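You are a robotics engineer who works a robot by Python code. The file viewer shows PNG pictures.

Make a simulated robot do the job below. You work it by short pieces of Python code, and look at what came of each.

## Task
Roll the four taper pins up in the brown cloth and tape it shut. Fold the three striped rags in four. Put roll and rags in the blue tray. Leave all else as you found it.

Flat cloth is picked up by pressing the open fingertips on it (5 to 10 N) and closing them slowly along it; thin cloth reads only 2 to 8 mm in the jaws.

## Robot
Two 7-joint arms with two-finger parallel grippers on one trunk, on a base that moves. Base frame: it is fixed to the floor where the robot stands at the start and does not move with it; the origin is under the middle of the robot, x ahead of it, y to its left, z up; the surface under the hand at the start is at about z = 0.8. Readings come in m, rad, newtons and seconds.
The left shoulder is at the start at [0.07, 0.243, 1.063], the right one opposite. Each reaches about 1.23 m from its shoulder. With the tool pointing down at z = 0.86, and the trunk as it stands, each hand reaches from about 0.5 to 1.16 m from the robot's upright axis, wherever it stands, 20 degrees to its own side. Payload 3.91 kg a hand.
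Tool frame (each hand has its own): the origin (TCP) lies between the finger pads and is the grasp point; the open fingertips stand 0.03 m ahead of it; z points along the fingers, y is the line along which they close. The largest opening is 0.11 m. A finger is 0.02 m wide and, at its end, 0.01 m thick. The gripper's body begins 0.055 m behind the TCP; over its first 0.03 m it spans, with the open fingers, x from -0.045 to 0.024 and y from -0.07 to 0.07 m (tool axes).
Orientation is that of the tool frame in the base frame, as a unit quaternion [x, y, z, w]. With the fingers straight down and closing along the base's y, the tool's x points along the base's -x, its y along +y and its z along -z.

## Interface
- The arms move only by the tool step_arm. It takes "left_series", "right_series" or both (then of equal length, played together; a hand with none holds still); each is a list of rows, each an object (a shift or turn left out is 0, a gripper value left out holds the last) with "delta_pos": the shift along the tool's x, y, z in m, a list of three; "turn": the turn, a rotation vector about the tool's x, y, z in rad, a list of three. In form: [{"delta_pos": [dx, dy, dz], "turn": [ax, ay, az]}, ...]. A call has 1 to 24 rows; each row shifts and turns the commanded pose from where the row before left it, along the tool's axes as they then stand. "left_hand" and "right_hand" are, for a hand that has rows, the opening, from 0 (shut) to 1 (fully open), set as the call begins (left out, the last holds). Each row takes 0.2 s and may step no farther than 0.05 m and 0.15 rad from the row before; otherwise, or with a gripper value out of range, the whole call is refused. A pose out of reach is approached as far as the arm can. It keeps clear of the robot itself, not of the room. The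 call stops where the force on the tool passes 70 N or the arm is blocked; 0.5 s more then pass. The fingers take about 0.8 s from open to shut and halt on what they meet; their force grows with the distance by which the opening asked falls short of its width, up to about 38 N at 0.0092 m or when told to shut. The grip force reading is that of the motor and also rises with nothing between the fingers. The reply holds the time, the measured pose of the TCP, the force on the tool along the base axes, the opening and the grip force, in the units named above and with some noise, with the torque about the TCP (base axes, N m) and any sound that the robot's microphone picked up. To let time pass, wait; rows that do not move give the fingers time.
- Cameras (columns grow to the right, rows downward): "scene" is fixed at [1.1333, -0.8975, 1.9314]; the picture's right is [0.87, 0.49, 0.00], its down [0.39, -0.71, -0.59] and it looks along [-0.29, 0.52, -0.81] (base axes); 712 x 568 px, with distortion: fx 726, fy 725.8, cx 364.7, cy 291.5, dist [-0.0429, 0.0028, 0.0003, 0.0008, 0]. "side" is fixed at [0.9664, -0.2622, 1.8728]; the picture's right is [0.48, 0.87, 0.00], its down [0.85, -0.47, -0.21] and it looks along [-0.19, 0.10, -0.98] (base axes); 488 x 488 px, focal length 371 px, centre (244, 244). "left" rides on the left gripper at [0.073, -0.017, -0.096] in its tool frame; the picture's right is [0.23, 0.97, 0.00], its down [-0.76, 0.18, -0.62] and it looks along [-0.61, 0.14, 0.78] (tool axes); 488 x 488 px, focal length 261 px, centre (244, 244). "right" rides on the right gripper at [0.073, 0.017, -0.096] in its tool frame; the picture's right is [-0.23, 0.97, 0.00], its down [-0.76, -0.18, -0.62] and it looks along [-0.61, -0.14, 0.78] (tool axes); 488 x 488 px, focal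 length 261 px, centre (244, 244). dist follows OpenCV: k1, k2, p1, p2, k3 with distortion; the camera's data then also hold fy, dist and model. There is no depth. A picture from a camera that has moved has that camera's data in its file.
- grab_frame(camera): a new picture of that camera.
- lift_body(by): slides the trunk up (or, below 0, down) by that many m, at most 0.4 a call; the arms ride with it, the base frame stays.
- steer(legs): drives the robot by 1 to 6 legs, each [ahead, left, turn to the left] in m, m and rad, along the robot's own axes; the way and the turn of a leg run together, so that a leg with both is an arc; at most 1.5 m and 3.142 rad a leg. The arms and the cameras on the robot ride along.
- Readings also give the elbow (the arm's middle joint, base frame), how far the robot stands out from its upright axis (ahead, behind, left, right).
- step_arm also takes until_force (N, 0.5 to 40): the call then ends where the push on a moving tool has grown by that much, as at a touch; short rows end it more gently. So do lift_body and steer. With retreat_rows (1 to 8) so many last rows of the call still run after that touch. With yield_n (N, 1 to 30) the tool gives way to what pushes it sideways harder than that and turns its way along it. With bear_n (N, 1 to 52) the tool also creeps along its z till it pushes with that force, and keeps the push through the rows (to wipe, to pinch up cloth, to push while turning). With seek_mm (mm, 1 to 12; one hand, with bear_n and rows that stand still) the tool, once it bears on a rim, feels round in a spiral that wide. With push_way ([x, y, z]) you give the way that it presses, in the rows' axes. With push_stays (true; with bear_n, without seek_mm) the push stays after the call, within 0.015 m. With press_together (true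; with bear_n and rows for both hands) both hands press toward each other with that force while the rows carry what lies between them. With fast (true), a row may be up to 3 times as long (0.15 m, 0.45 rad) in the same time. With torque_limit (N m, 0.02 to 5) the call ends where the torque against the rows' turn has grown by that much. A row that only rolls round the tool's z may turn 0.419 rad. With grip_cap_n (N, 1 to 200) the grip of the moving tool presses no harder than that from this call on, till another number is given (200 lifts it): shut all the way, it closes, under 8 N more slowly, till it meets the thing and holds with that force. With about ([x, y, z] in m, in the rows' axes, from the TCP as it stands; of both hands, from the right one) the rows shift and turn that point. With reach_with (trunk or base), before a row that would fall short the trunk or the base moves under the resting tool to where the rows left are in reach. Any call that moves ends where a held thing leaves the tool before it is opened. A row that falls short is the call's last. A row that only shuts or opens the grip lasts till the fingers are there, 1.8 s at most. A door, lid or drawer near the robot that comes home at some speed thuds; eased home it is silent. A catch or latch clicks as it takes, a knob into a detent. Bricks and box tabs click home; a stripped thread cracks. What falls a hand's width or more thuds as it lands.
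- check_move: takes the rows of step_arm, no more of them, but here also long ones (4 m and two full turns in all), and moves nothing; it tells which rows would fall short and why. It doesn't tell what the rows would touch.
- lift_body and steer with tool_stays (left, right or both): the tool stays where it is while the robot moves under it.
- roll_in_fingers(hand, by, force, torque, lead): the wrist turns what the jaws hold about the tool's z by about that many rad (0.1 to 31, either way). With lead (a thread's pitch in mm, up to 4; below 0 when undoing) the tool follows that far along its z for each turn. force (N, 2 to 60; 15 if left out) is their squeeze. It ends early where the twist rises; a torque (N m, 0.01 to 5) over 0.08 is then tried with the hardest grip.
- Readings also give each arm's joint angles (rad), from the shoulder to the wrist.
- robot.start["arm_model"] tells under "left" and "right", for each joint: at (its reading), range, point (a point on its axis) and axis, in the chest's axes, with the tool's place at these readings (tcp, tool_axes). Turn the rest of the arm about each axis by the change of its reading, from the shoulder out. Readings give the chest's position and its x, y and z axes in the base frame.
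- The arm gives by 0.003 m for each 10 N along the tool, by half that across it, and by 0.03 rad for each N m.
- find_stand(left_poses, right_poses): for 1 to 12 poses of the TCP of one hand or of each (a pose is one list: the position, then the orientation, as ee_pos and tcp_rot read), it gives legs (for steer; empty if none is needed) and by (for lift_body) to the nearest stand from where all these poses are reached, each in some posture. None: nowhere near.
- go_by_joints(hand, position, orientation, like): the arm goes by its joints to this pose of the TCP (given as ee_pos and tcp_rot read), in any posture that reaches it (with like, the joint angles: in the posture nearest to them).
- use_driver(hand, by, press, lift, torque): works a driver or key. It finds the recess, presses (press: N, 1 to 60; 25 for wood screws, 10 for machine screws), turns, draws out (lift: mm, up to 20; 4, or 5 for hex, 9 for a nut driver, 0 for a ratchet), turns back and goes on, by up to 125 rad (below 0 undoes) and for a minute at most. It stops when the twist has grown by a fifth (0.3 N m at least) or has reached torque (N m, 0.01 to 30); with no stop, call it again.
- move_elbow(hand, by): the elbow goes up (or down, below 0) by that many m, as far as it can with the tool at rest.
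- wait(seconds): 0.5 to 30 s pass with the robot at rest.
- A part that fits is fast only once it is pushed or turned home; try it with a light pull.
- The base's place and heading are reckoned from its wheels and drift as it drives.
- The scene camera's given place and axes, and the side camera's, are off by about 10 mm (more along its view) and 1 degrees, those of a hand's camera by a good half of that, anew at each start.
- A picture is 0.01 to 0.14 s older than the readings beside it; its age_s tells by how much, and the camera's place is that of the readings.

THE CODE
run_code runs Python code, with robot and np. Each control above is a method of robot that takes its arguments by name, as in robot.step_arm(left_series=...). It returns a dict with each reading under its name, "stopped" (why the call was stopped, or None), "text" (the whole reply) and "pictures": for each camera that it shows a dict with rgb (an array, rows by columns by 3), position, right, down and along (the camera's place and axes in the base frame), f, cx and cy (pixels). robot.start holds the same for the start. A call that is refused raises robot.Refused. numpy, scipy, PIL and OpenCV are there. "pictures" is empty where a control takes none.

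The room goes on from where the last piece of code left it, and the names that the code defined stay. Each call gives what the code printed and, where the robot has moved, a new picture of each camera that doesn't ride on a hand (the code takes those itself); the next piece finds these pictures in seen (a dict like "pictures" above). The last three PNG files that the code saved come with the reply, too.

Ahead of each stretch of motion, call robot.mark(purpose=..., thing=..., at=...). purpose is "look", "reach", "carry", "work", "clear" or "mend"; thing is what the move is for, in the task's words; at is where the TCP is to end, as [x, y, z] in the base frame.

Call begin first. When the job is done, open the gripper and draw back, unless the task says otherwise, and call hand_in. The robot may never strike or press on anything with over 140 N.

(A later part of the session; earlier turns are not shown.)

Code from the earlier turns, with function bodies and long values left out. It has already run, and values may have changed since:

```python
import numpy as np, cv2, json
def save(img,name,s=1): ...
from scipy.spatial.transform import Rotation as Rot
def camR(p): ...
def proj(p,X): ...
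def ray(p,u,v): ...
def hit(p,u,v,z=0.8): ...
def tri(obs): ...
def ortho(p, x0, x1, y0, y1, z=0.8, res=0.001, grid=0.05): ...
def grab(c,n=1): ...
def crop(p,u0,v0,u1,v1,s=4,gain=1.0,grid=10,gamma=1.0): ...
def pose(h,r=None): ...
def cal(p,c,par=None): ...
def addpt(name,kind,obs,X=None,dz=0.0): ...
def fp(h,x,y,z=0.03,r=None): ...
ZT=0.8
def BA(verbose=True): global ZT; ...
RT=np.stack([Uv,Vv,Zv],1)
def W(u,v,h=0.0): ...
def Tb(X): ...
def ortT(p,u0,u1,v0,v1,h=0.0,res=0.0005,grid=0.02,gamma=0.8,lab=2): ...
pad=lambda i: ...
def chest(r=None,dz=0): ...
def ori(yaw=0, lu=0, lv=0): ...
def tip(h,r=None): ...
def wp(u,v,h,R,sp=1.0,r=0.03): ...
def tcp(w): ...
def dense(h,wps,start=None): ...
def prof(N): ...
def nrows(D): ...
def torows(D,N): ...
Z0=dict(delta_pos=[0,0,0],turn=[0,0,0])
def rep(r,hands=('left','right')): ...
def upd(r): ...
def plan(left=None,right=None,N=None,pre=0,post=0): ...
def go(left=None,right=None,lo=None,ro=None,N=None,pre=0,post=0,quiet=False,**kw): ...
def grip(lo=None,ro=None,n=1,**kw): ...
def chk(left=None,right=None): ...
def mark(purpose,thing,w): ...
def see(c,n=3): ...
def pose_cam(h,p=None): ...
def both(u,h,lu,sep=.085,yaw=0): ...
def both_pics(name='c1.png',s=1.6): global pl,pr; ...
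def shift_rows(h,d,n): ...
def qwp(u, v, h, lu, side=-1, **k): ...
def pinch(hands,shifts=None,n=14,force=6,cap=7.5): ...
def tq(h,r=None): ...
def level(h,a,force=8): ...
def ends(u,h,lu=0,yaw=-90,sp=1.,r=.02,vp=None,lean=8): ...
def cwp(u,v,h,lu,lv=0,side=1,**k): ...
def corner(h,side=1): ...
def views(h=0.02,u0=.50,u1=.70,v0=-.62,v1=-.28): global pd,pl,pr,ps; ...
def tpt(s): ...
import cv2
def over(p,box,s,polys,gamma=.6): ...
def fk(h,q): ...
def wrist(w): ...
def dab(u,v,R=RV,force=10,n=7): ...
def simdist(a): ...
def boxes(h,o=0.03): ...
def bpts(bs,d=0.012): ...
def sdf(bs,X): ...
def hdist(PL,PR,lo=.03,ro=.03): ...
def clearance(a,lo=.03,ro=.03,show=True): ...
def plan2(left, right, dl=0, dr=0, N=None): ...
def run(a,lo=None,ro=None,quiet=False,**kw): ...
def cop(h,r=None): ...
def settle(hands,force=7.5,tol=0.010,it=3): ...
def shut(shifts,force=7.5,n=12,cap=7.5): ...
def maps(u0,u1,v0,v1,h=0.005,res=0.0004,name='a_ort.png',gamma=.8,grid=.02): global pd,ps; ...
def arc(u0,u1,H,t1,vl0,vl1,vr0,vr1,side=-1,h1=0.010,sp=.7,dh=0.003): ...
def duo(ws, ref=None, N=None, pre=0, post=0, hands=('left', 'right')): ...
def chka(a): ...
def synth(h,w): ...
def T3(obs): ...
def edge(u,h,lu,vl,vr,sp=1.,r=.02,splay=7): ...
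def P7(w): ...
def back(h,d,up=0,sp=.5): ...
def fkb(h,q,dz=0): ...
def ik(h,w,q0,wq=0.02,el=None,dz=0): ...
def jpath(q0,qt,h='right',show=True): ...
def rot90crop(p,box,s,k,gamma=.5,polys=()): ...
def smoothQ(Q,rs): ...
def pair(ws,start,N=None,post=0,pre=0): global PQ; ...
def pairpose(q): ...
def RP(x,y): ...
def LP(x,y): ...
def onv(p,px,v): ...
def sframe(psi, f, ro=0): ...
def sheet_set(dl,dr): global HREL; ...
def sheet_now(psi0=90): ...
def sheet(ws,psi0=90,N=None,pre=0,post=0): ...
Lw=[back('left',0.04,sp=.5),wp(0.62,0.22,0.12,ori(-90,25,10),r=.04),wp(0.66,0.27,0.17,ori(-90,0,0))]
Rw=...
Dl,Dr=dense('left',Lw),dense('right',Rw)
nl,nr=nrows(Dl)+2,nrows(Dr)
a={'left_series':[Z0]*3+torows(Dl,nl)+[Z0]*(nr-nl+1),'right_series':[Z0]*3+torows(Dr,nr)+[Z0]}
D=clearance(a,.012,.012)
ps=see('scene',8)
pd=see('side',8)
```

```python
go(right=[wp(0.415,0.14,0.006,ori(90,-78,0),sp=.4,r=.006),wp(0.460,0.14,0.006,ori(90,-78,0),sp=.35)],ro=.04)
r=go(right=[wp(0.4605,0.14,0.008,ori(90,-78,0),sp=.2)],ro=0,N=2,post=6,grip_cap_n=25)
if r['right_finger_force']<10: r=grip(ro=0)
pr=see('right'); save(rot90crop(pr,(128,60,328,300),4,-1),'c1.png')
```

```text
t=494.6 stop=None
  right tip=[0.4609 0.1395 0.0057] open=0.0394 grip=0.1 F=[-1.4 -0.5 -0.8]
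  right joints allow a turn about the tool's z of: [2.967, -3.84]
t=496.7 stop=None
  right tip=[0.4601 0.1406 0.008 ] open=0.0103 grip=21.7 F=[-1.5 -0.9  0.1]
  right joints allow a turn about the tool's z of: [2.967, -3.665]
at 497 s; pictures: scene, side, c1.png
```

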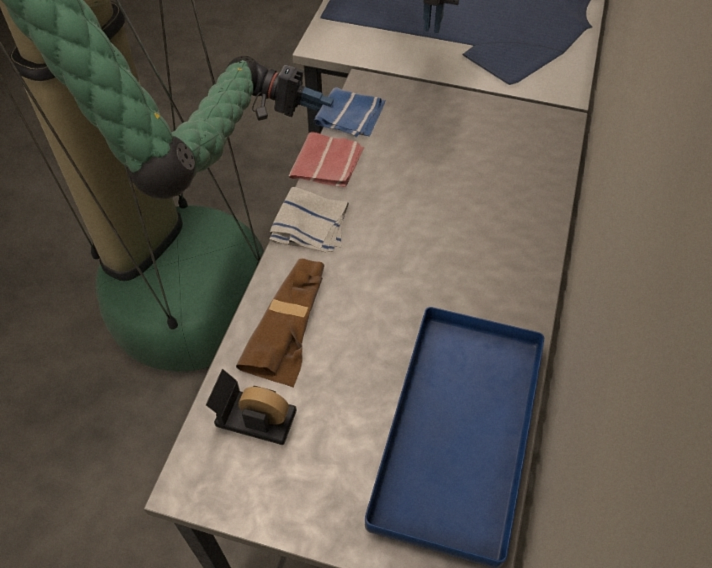

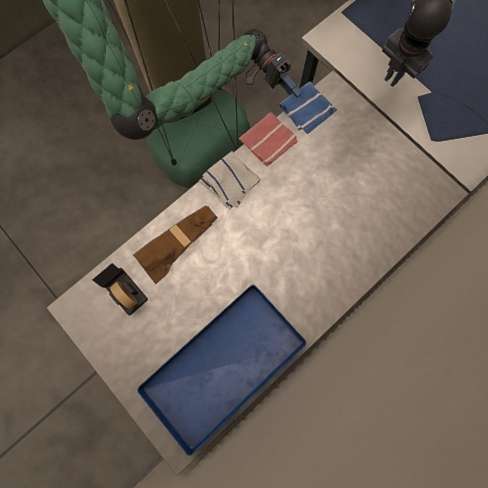

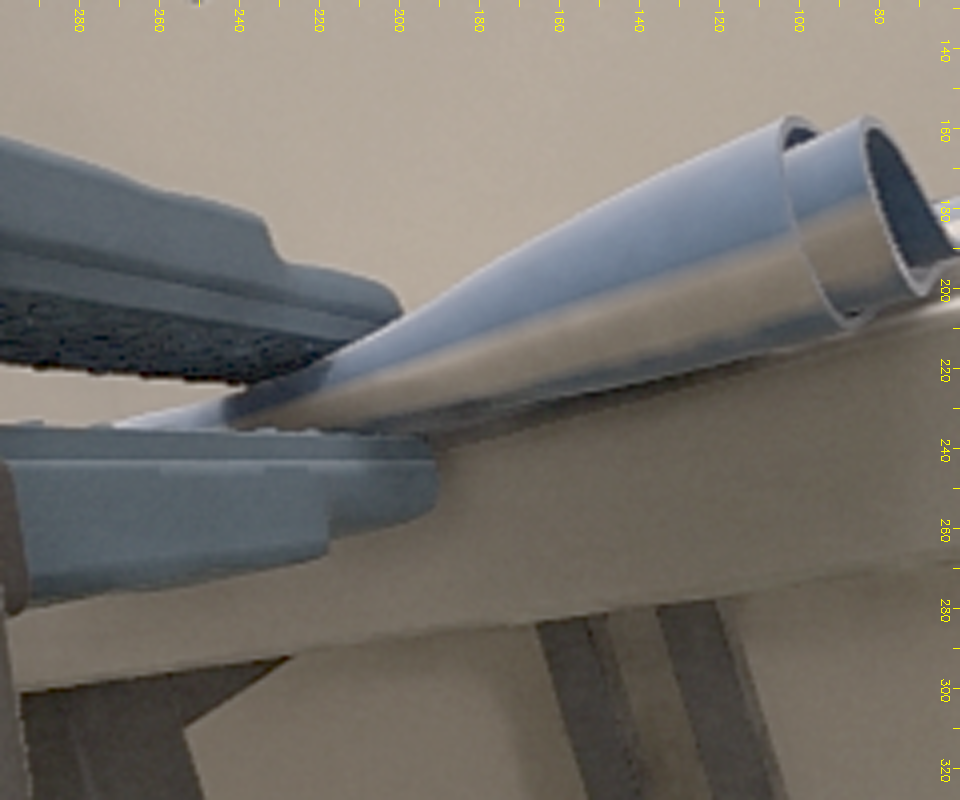

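```python
def traygap(a,h,o,show=True):
    P,R=pose(h); out=[]
    bx=boxes(h,o)
    for row in a[h+'_series']:
        P,R=P+R.apply(row['delta_pos']),R*Rot.from_rotvec(row['turn'])
        pts=[]
        for lo_,hi_ in bx:
            g=np.stack(np.meshgrid(*[np.linspace(lo_[k],hi_[k],n) for k,n in zip(range(3),(5,12,12))],indexing='ij'),-1).reshape(-1,3); pts.append(g)
        B=(R.apply(np.vstack(pts))+P-[0,0,ZT])@RT; d=[]
        for lo_,hi_ in [((.812,-.795,0),(.816,-.379,.045)),((1.025,-.795,0),(1.029,-.379,.045)),((.812,-.383,0),(1.029,-.379,.045)),((.812,-.795,0),(1.029,-.791,.045)),((1.055,-2,0),(1.2,2,2))]:
            d.append(np.linalg.norm(np.maximum(0,np.maximum(np.array(lo_)-B,B-np.array(hi_))),axis=1).min())
        out.append(min(d))
    out=np.array(out)
    if show: print('tray/wall gap mm',(out*1000).round().astype(int))
    return out
```

```text
at 497 s; pictures: none, as the robot has not moved
```

```python
VT=-0.457
Rw=[wp(0.475,0.14,0.07,ori(90,-52,0),sp=.7,r=.03),wp(0.52,0.125,0.165,ori(90,-22,0),sp=.8,r=.04),wp(0.80,-0.22,0.21,ori(92,-22,0),r=.1),wp(0.985,VT,0.185,ori(93,-30,0),sp=.8)]
a=plan(None,Rw,post=2)
D=clearance(a,.012,.012); G=traygap(a,'right',.012)
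if D.min()>0.02 and G.min()>0.01 and chka(a):
    mark('carry','blue striped rag',wp(0.89,VT,0.022,ori(93,-42,0)))
    run(a,ro=0,grip_cap_n=200)
    ps=see('scene'); pd=see('side'); pr=see('right')
    save(np.hstack([crop(ps,400,160,620,400,s=3,gamma=.55),crop(pd,180,220,340,400,s=4,gamma=.55)]),'b.png')
    save(crop(pr,60,0,420,330,s=2,gamma=.55),'c1.png')
```

```text
hand gap mm [242 212 183 153 120  92  73  79 111 144 177 212 247 282 317 352 388 419
 448 477 507 537 567 598 629 643 643 643] | body low [0.256 0.185] max u [0.729 1.004]
tray/wall gap mm [588 581 574 565 552 539 514 484 456 427 399 370 342 313 285 252 222 199
 180 163 143 122 101  81  60  51  51  51]
28 rows: every row is in reach
t=503.2 stop=None
  right tip=[ 0.983  -0.4596  0.1829] open=0.0086 grip=37.9 F=[-1.3 -0.5  0. ]
  right joints allow a turn about the tool's z of: [5.061, -1.745]
at 504 s; pictures: scene, side, b.png, c1.png
```

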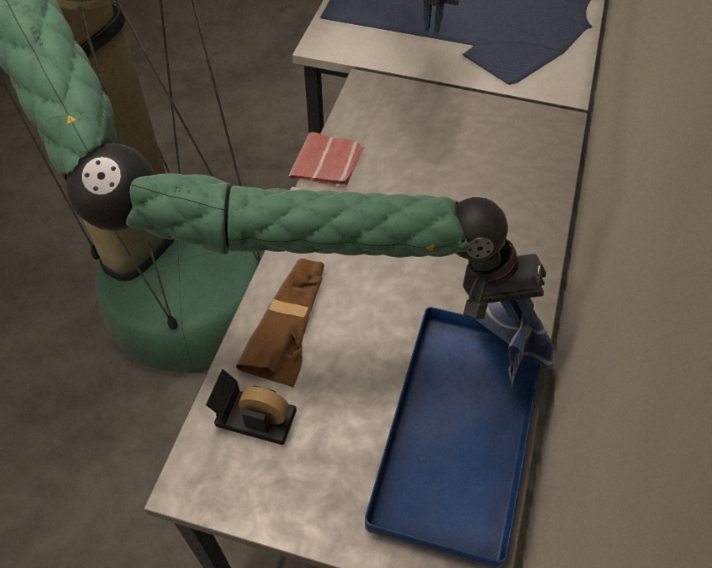

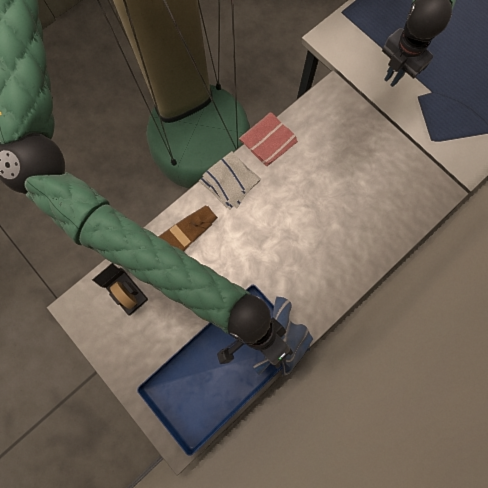

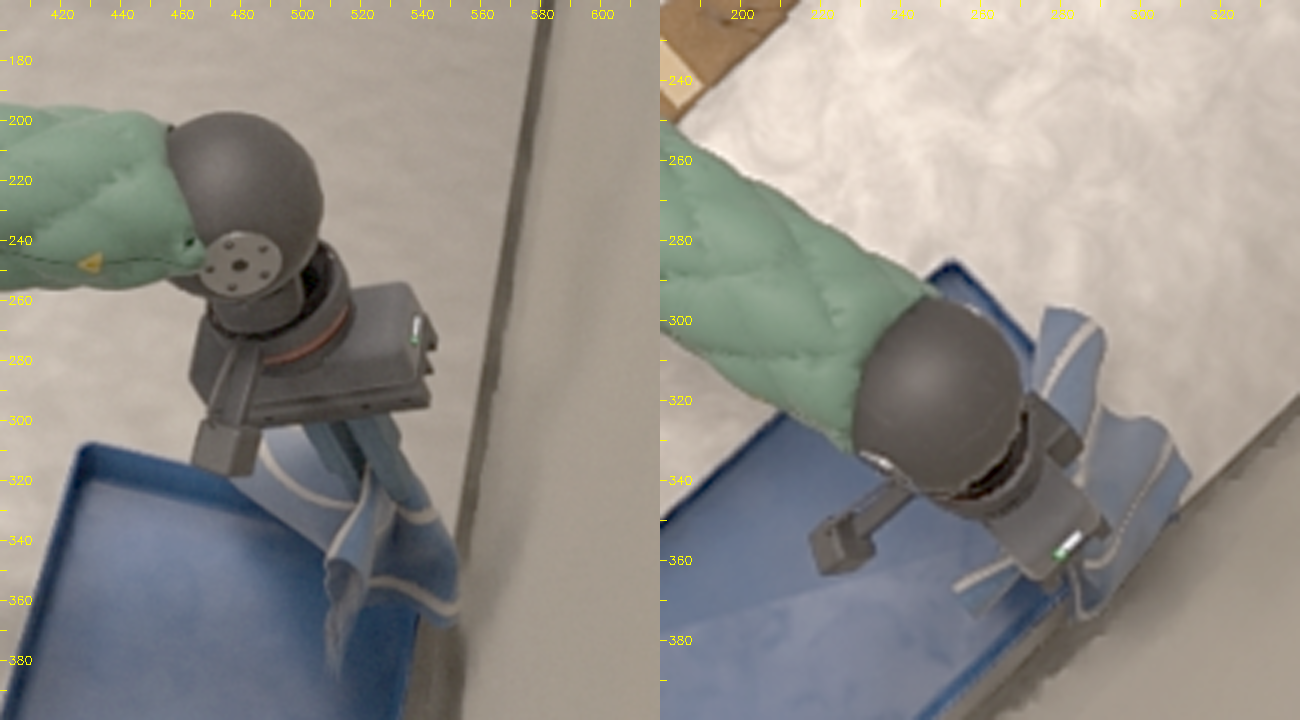

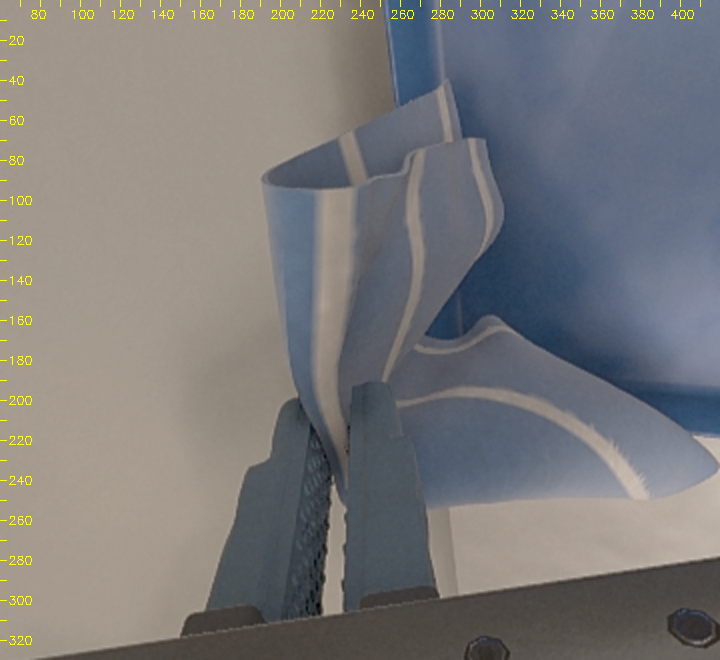

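```python
ps=see('scene',10); pd=see('side',10); pr=see('right',6); pl=see('left',6)
save(np.hstack([crop(ps,465,285,570,395,s=8,gamma=.5),crop(pd,235,285,325,395,s=8,gamma=.5)]),'b.png')
save(crop(pr,170,20,440,280,s=4,gamma=.5),'c1.png')
print(proj(pl,W(0.99,-0.45,0.12)))
save(crop(pl,0,0,488,488,s=2,gamma=.6,grid=20),'c2.png')
```

```text
[309.21667812 465.02292685]
at 504 s; pictures: b.png, c1.png, c2.png
```

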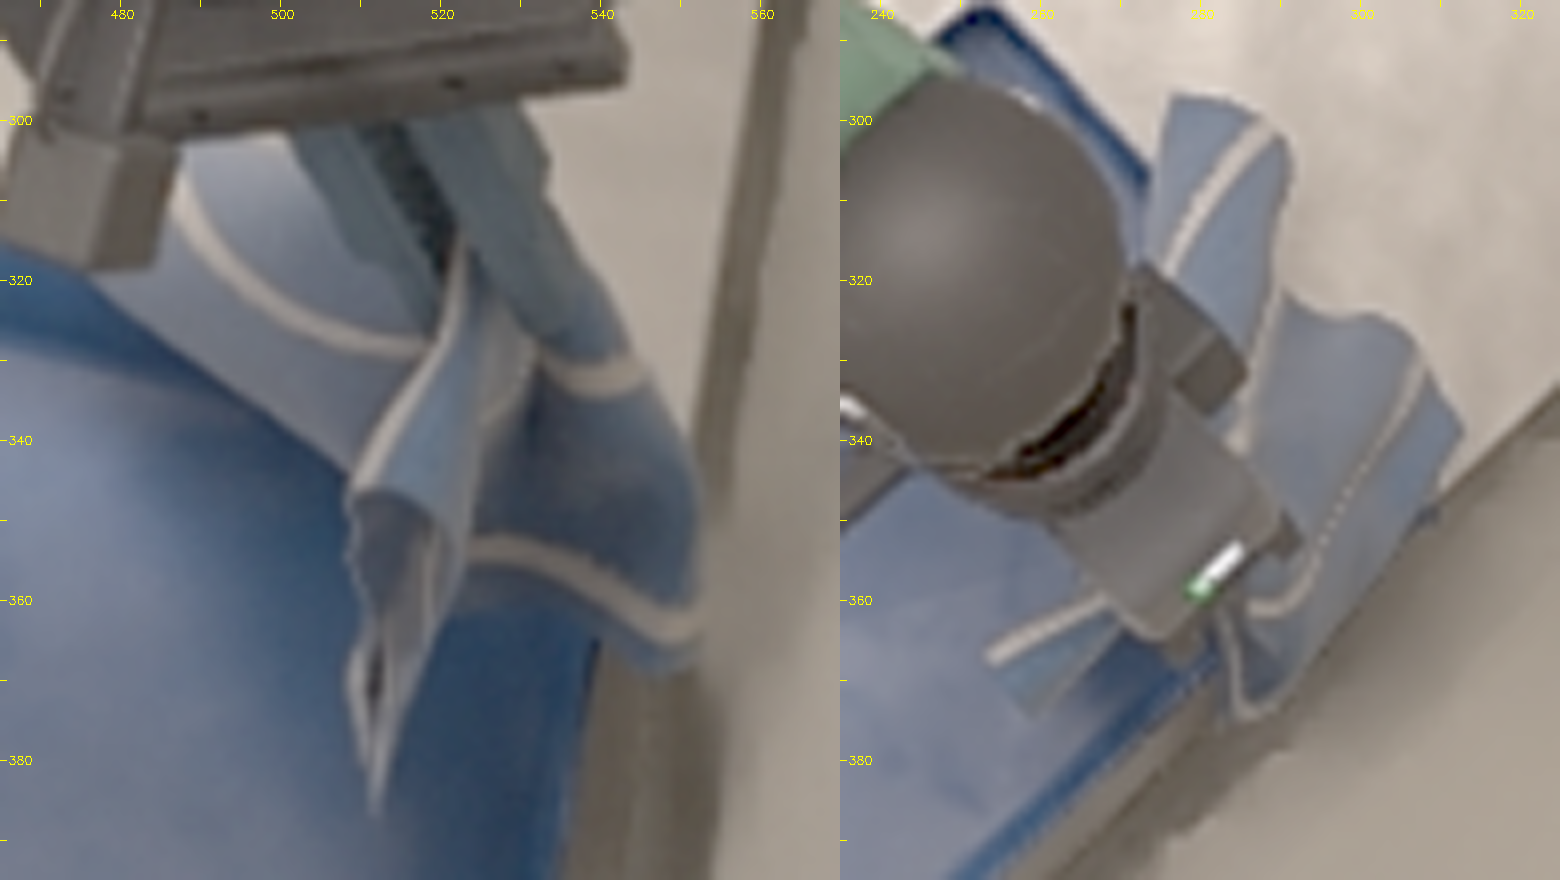

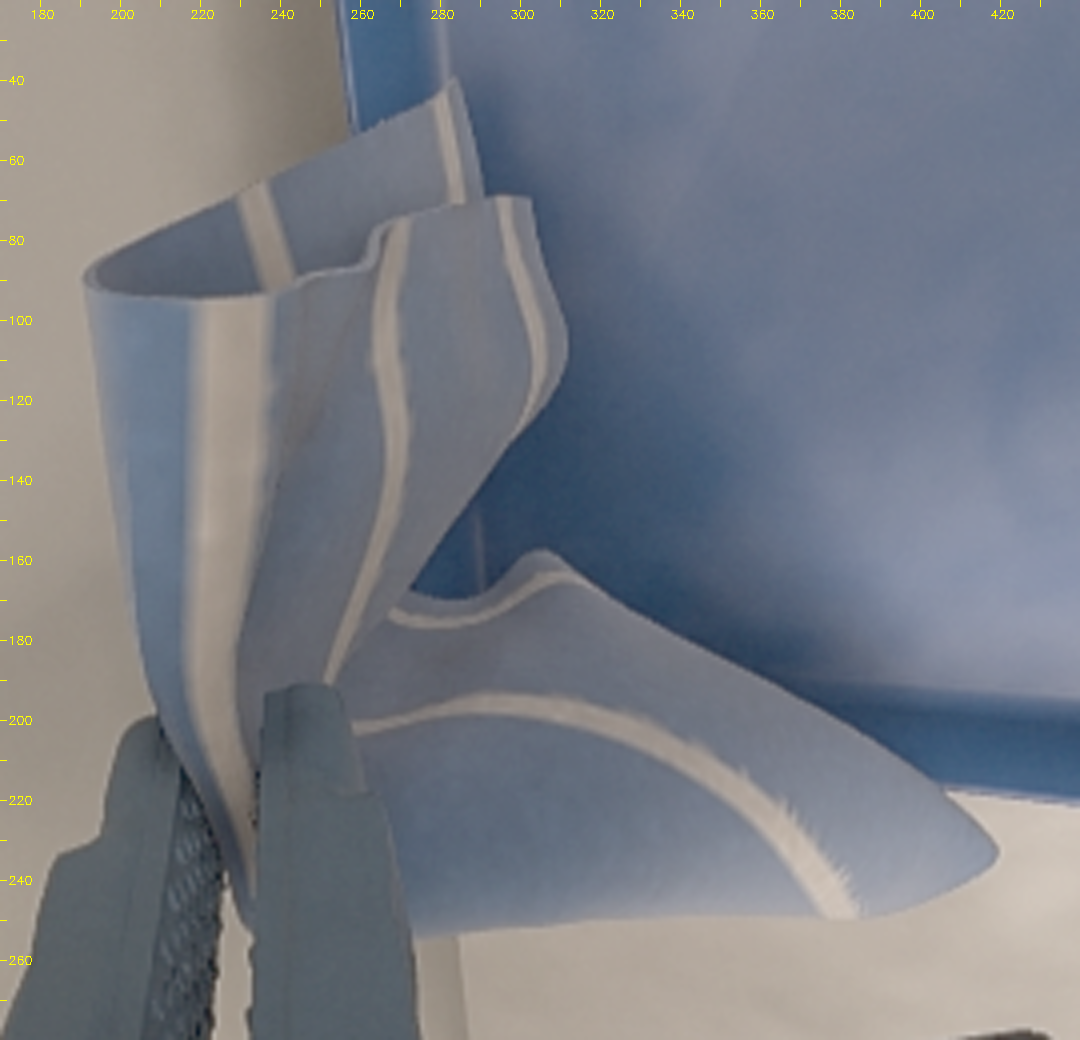

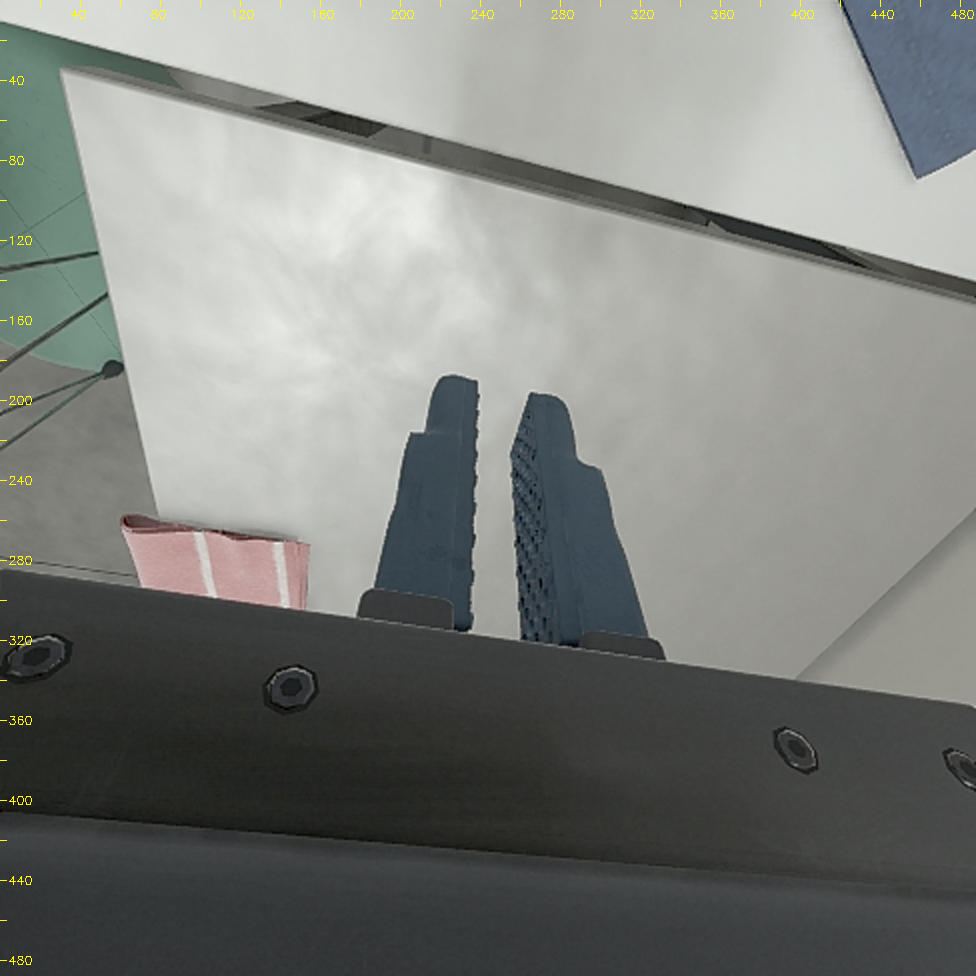

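```python
Rw=[wp(0.95,-0.32,0.20,ori(35,-20,0),r=.04),wp(0.955,-0.20,0.15,ori(-25,-15,0),r=.04),wp(0.945,-0.125,0.075,ori(-45,-10,3),sp=.7,r=.04),wp(0.87,-0.045,0.04,ori(-45,-3,3),sp=.6,r=.04),wp(0.70,0.125,0.035,ori(-45,0,0),sp=.6)]
Lw=[wp(0.87,0.21,0.17,ori(-150,0,8))]
Dl,Dr=dense('left',Lw),dense('right',Rw); nl,nr=nrows(Dl)+4,nrows(Dr); print(nl,nr)
a={'left_series':[Z0]*(nr-nl-6)+torows(Dl,nl)+[Z0]*7,'right_series':torows(Dr,nr)+[Z0]}
D=clearance(a,.012,.012); G=traygap(a,'right',.012); ok=chka(a)
```

```text
13 32
hand gap mm [631 606 582 561 540 521 505 492 482 470 451 434 419 387 351 310 270 233
 200 171 145 125 112  90  80  81  81  81  81  84  90  93  93] | body low [0.244 0.12 ] max u [0.962 1.008]
tray/wall gap mm [ 53  51  49  49  50  53  56  60  65  70  76  83  75  65  57  52  48  47
  54  67  82  98 115 133 152 171 190 209 227 246 265 274 274]
33 rows: every row is in reach
at 504 s; pictures: scene, side
```

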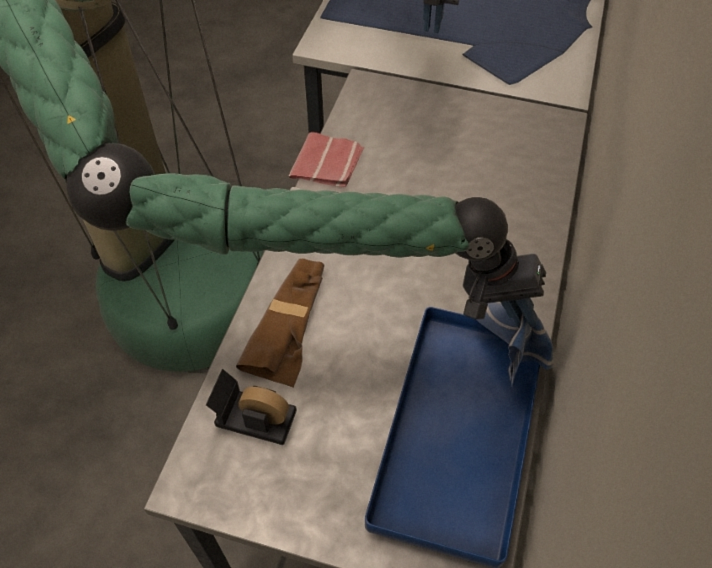

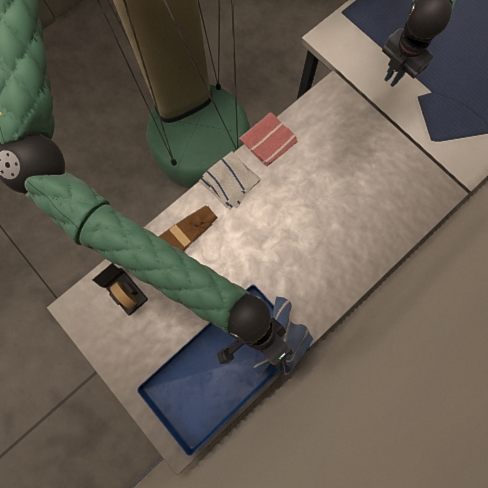

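```python
import inspect
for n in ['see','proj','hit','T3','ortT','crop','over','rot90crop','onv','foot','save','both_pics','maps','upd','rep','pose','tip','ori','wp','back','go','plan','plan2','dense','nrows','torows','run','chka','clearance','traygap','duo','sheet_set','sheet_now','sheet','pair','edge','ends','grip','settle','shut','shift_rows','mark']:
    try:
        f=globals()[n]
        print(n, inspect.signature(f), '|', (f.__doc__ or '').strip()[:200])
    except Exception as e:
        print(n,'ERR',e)
print(tip('left'),tip('right'))
maps(0.38,1.08,-0.85,0.35)
```

```text
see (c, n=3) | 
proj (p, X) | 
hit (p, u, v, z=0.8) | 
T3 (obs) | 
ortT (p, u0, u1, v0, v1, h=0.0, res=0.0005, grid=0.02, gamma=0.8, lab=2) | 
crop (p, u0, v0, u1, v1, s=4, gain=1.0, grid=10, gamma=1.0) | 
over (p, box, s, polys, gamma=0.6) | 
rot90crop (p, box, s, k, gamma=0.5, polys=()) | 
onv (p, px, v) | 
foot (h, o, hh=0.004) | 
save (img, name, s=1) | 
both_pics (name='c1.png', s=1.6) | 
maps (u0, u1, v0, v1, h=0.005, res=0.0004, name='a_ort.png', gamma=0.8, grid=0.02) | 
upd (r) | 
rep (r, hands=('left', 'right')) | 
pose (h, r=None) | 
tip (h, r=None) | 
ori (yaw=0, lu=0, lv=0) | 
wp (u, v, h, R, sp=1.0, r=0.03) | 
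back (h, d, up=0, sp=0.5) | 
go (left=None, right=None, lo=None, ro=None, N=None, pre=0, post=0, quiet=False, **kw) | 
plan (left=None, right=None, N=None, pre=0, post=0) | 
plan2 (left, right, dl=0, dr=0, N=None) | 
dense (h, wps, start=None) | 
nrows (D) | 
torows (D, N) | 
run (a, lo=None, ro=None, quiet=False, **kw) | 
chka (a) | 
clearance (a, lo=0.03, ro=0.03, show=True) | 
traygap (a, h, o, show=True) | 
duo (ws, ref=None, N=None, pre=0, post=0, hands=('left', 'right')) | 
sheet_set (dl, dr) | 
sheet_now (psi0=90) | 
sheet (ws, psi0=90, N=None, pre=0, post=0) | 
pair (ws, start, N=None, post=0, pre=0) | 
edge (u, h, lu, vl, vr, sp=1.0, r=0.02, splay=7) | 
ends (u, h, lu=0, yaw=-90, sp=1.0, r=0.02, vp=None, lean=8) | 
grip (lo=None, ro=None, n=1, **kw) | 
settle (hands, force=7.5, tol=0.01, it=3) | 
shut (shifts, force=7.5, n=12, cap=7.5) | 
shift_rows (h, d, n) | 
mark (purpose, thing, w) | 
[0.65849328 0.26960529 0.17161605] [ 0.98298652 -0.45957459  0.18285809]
at 504 s; pictures: none, as the robot has not moved
```

```python
import dis
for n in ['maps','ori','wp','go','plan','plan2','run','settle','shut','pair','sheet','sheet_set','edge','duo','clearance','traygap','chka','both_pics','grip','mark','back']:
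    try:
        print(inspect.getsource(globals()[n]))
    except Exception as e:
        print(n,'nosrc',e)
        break
im=maps(0.38,1.08,-0.85,0.35,res=0.0008)
print(type(im))
both_pics()
```

```text
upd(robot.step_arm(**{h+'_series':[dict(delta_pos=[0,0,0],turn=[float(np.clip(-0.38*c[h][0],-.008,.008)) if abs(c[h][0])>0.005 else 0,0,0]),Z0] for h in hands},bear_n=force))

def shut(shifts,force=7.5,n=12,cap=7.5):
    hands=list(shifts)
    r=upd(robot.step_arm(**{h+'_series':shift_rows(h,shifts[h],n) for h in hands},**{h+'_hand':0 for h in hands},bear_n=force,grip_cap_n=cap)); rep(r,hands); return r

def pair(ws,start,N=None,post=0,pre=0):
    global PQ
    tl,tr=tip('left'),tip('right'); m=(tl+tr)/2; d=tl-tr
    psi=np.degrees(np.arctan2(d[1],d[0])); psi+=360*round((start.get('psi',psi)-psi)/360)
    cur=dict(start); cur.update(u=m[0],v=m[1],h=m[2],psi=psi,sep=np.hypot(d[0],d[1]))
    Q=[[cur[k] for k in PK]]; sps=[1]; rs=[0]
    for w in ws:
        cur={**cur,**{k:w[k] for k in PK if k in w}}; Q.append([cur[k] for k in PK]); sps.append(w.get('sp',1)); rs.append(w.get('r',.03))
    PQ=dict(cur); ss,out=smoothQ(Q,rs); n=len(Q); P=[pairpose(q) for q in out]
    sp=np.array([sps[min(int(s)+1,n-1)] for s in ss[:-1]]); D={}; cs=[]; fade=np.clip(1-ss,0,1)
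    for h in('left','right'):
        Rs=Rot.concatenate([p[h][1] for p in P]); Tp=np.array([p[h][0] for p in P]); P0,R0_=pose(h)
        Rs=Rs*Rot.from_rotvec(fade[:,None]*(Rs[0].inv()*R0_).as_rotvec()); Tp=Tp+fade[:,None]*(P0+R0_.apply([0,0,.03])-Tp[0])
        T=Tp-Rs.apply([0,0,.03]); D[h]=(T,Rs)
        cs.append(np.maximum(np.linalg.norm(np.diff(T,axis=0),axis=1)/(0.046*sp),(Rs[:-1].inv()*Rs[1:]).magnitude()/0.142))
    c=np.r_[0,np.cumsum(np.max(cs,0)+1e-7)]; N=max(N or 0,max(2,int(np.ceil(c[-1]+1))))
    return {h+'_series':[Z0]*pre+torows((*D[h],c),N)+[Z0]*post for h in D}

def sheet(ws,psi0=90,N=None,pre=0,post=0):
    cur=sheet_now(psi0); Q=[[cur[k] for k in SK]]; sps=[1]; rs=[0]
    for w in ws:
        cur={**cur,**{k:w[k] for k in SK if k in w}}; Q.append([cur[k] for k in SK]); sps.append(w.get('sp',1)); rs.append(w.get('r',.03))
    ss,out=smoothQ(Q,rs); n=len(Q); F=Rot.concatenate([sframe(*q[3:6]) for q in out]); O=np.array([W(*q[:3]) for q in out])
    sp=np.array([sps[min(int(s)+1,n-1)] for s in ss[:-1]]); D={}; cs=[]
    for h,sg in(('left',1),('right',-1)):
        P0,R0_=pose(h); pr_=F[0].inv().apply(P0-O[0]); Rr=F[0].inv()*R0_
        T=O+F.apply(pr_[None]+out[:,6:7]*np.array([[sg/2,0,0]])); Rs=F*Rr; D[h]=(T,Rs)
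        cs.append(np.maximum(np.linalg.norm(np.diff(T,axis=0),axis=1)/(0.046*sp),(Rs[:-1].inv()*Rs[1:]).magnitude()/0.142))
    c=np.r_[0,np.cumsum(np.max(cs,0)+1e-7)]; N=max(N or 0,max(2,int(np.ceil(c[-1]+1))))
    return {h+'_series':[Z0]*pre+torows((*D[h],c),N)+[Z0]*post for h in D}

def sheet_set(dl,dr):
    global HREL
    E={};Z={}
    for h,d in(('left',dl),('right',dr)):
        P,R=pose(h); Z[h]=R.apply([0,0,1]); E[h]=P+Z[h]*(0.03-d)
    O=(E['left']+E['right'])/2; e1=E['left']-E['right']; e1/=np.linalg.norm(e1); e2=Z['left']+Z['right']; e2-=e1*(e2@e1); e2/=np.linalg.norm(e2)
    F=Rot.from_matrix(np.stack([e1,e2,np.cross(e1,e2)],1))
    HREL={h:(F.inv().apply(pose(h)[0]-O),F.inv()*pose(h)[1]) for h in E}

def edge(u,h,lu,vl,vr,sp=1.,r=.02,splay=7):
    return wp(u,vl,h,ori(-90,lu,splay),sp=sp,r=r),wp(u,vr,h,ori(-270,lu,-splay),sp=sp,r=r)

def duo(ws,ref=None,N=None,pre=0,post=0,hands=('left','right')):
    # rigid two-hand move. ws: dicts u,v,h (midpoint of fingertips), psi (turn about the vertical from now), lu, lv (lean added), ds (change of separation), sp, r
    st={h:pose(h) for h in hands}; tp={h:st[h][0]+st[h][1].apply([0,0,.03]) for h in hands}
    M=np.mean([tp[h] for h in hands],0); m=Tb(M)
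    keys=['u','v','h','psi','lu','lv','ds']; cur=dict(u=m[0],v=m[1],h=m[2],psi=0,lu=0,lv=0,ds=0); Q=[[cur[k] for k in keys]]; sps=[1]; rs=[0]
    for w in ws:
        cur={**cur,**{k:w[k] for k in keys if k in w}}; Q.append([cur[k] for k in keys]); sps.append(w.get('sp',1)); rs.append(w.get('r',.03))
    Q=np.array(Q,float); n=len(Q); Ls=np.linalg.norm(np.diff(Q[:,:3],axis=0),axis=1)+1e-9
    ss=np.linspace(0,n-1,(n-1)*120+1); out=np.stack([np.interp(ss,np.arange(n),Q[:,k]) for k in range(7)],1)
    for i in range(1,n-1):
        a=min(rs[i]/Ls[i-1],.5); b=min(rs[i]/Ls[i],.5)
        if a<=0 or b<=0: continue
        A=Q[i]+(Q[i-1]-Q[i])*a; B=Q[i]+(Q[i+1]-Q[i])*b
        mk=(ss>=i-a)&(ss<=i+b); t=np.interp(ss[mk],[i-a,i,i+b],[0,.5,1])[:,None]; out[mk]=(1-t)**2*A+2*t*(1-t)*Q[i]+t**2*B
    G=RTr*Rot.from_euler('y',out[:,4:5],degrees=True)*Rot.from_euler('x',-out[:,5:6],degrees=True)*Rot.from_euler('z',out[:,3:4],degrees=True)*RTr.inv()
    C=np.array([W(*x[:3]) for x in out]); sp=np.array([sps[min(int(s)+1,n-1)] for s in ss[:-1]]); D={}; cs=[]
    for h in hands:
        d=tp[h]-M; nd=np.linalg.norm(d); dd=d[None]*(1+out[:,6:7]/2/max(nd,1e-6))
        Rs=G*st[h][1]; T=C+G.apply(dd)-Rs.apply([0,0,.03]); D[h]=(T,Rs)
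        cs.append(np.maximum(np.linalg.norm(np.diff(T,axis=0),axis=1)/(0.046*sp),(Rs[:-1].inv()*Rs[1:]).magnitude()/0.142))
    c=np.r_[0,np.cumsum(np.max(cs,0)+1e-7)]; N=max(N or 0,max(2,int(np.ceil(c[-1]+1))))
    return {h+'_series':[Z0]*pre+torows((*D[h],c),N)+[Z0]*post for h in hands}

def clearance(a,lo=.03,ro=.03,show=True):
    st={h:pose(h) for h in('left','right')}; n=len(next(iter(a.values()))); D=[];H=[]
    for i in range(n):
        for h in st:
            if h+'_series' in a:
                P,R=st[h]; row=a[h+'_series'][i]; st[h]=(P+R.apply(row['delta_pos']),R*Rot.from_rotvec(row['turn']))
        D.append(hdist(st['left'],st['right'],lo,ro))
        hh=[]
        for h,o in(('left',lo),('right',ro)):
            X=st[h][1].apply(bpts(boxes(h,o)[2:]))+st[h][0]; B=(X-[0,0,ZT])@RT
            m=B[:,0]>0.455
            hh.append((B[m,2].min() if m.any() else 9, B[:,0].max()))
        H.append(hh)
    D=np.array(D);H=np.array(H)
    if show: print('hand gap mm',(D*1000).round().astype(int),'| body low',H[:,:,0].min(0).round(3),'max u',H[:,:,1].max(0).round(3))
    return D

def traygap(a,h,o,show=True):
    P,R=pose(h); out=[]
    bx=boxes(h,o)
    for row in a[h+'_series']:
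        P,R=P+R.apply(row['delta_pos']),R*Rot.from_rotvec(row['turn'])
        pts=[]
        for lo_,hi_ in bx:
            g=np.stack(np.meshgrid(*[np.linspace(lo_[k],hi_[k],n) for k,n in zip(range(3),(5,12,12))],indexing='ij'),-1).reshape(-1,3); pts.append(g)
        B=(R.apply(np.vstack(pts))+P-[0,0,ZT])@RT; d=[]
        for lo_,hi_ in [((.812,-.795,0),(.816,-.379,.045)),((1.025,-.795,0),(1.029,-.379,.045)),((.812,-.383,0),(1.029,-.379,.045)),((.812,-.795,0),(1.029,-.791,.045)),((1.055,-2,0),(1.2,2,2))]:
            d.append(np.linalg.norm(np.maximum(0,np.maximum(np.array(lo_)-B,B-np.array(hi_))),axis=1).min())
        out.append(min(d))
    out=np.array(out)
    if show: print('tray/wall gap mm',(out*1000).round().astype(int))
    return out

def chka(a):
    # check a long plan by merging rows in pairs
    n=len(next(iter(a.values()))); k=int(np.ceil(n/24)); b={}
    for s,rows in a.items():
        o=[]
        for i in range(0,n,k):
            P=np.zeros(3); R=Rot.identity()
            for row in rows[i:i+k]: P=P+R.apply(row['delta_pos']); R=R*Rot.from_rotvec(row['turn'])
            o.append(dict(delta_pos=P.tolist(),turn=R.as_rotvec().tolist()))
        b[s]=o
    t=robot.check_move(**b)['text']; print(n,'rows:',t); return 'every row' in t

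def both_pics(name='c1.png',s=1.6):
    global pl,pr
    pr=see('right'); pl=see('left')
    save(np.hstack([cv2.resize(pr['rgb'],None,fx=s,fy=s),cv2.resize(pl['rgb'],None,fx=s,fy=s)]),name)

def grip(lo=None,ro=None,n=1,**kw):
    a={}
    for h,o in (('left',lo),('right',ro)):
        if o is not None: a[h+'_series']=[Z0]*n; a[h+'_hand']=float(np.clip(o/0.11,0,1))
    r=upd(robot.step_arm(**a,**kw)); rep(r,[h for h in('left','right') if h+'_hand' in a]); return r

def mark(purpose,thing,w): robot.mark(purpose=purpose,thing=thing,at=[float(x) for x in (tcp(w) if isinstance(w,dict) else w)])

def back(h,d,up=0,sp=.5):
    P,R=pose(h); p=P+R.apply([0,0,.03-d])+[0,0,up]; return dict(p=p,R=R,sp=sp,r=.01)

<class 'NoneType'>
at 504 s; pictures: c1.png
```

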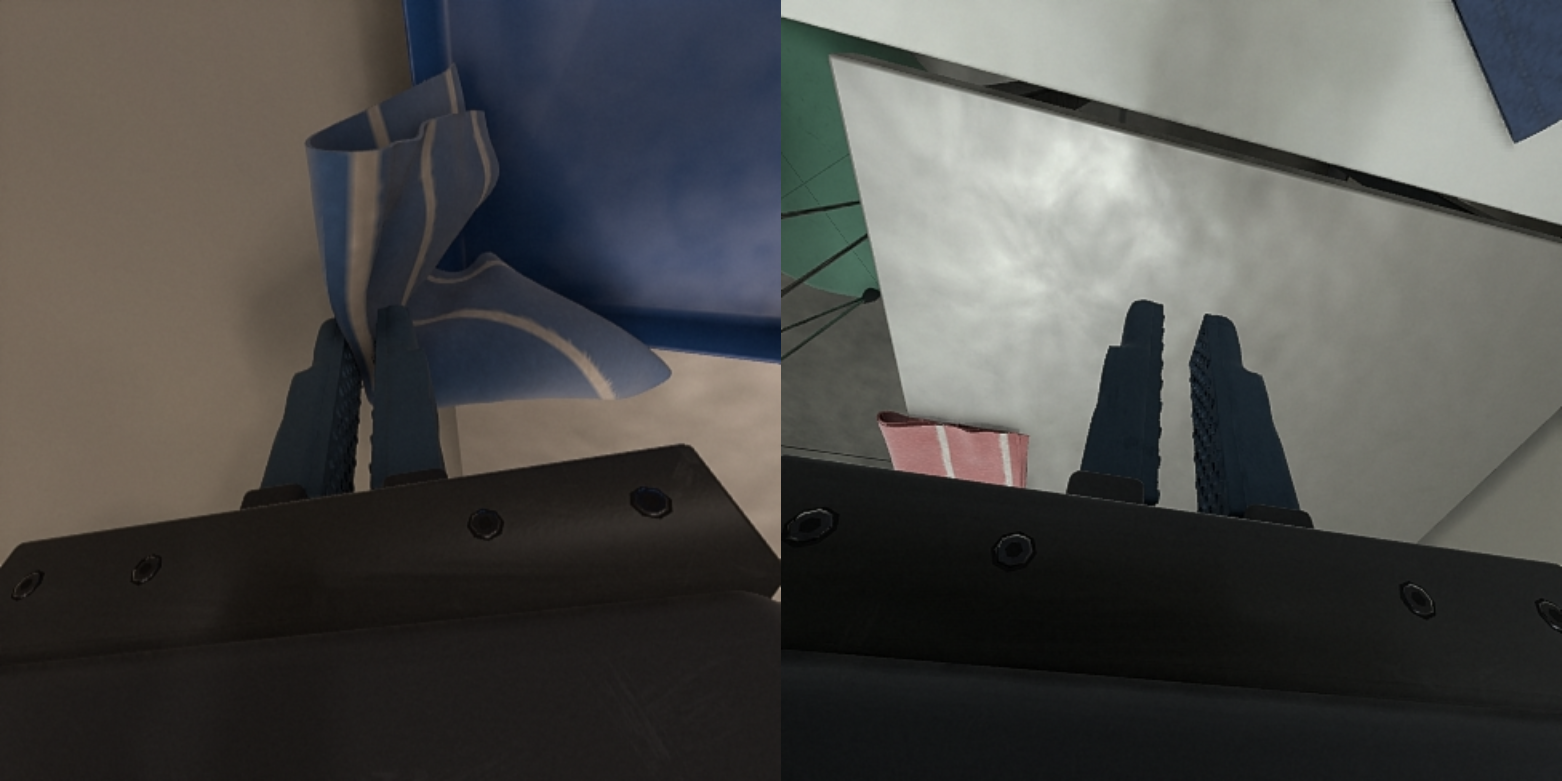

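```python
ps=see('scene'); pd=see('side')
save(np.hstack([cv2.resize(ps['rgb'],None,fx=1.5,fy=1.5),cv2.resize(pd['rgb'],(852,852))]),'f1.png')
print(len(a['right_series'])); chka(a); clearance(a,0.012,0.009); traygap(a,'right',0.009)
```

```text
33
33 rows: every row is in reach
hand gap mm [631 606 582 561 540 521 505 492 482 470 451 434 419 387 351 310 270 233
 200 171 145 125 112  90  80  81  81  81  81  84  90  93  93] | body low [0.244 0.12 ] max u [0.962 1.008]
tray/wall gap mm [ 53  51  49  49  50  53  56  60  65  70  76  83  75  65  57  52  48  47
  54  67  82  98 115 133 152 171 190 209 227 246 265 274 274]
at 504 s; pictures: scene, side, f1.png
```

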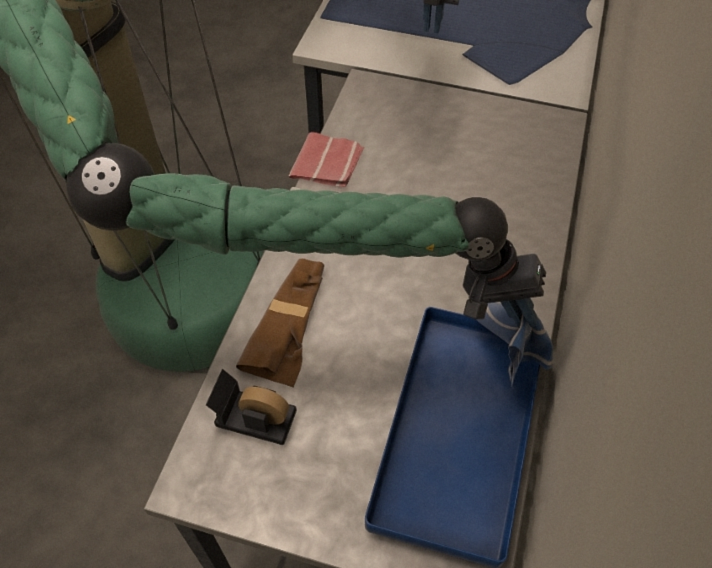

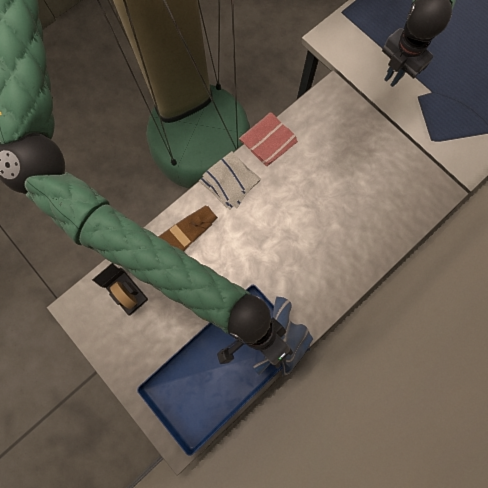

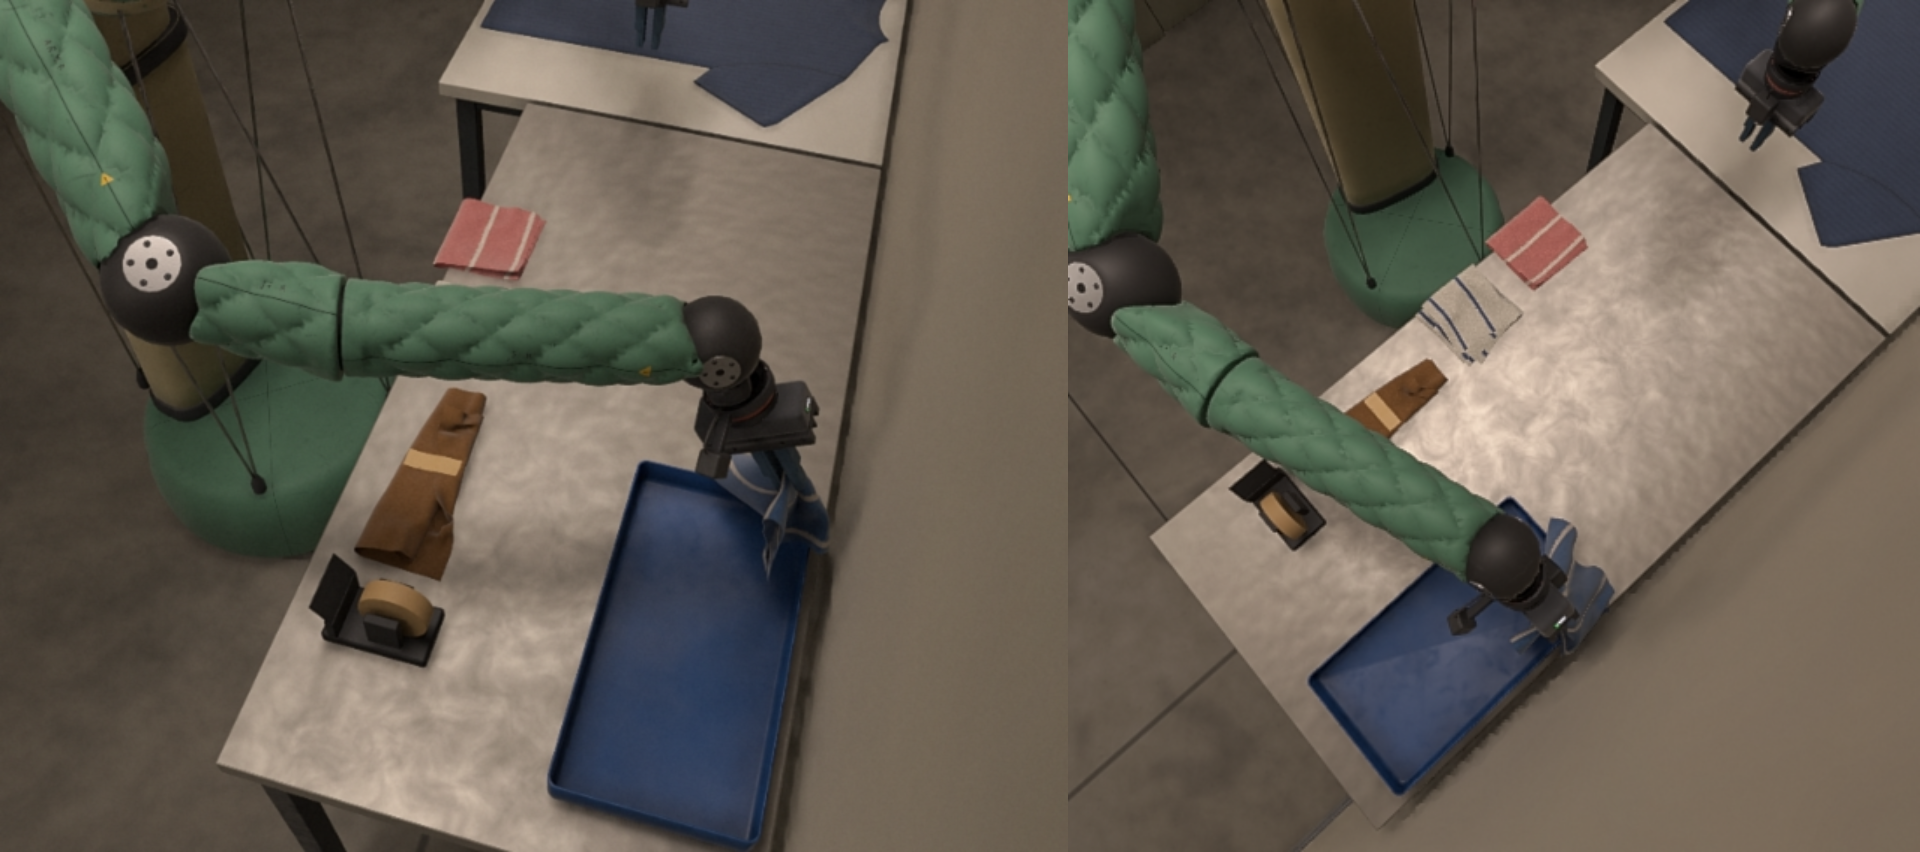

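```python
def trace(a,h):
    P,R=pose(h); out=[]
    for row in a[h+'_series']:
        P,R=P+R.apply(row['delta_pos']),R*Rot.from_rotvec(row['turn']); out.append(Tb(P+R.apply([0,0,.03])))
    return np.array(out)
print(trace(a,'right').round(3)[::2]); print(trace(a,'left').round(3)[::4])
```

```text
[[ 0.981 -0.449  0.184]
 [ 0.972 -0.411  0.189]
 [ 0.962 -0.373  0.194]
 [ 0.955 -0.335  0.196]
 [ 0.951 -0.301  0.191]
 [ 0.952 -0.269  0.179]
 [ 0.953 -0.237  0.165]
 [ 0.954 -0.206  0.15 ]
 [ 0.95  -0.162  0.112]
 [ 0.935 -0.117  0.073]
 [ 0.901 -0.078  0.054]
 [ 0.864 -0.039  0.042]
 [ 0.825  0.     0.039]
 [ 0.786  0.039  0.038]
 [ 0.747  0.078  0.036]
 [ 0.709  0.116  0.035]
 [ 0.7    0.125  0.035]]
[[0.658 0.27  0.172]
 [0.658 0.27  0.172]
 [0.658 0.27  0.172]
 [0.658 0.27  0.172]
 [0.721 0.252 0.171]
 [0.792 0.232 0.171]
 [0.862 0.212 0.17 ]
 [0.87  0.21  0.17 ]
 [0.87  0.21  0.17 ]]
at 504 s; pictures: none, as the robot has not moved
```

```python
mark('mend','blue striped rag',W(0.70,0.125,0.065))
r=run(a)
maps(0.56,1.06,-0.25,0.30,res=0.0006)
both_pics()
```

```text
t=512.2 stop=None
  left tip=[0.8715 0.2102 0.1685] open=0.0119 grip=0.0 F=[-0.9  0.7 -0.4]
  right tip=[0.7033 0.1266 0.0341] open=0.0024 grip=15.9 F=[-1.5 -0.3  0. ]
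  left joints allow a turn about the tool's z of: [1.047, -5.585] | right joints allow a turn about the tool's z of: [0.175, -4.887]
at 512 s; pictures: scene, side, a_ort.png, c1.png
```

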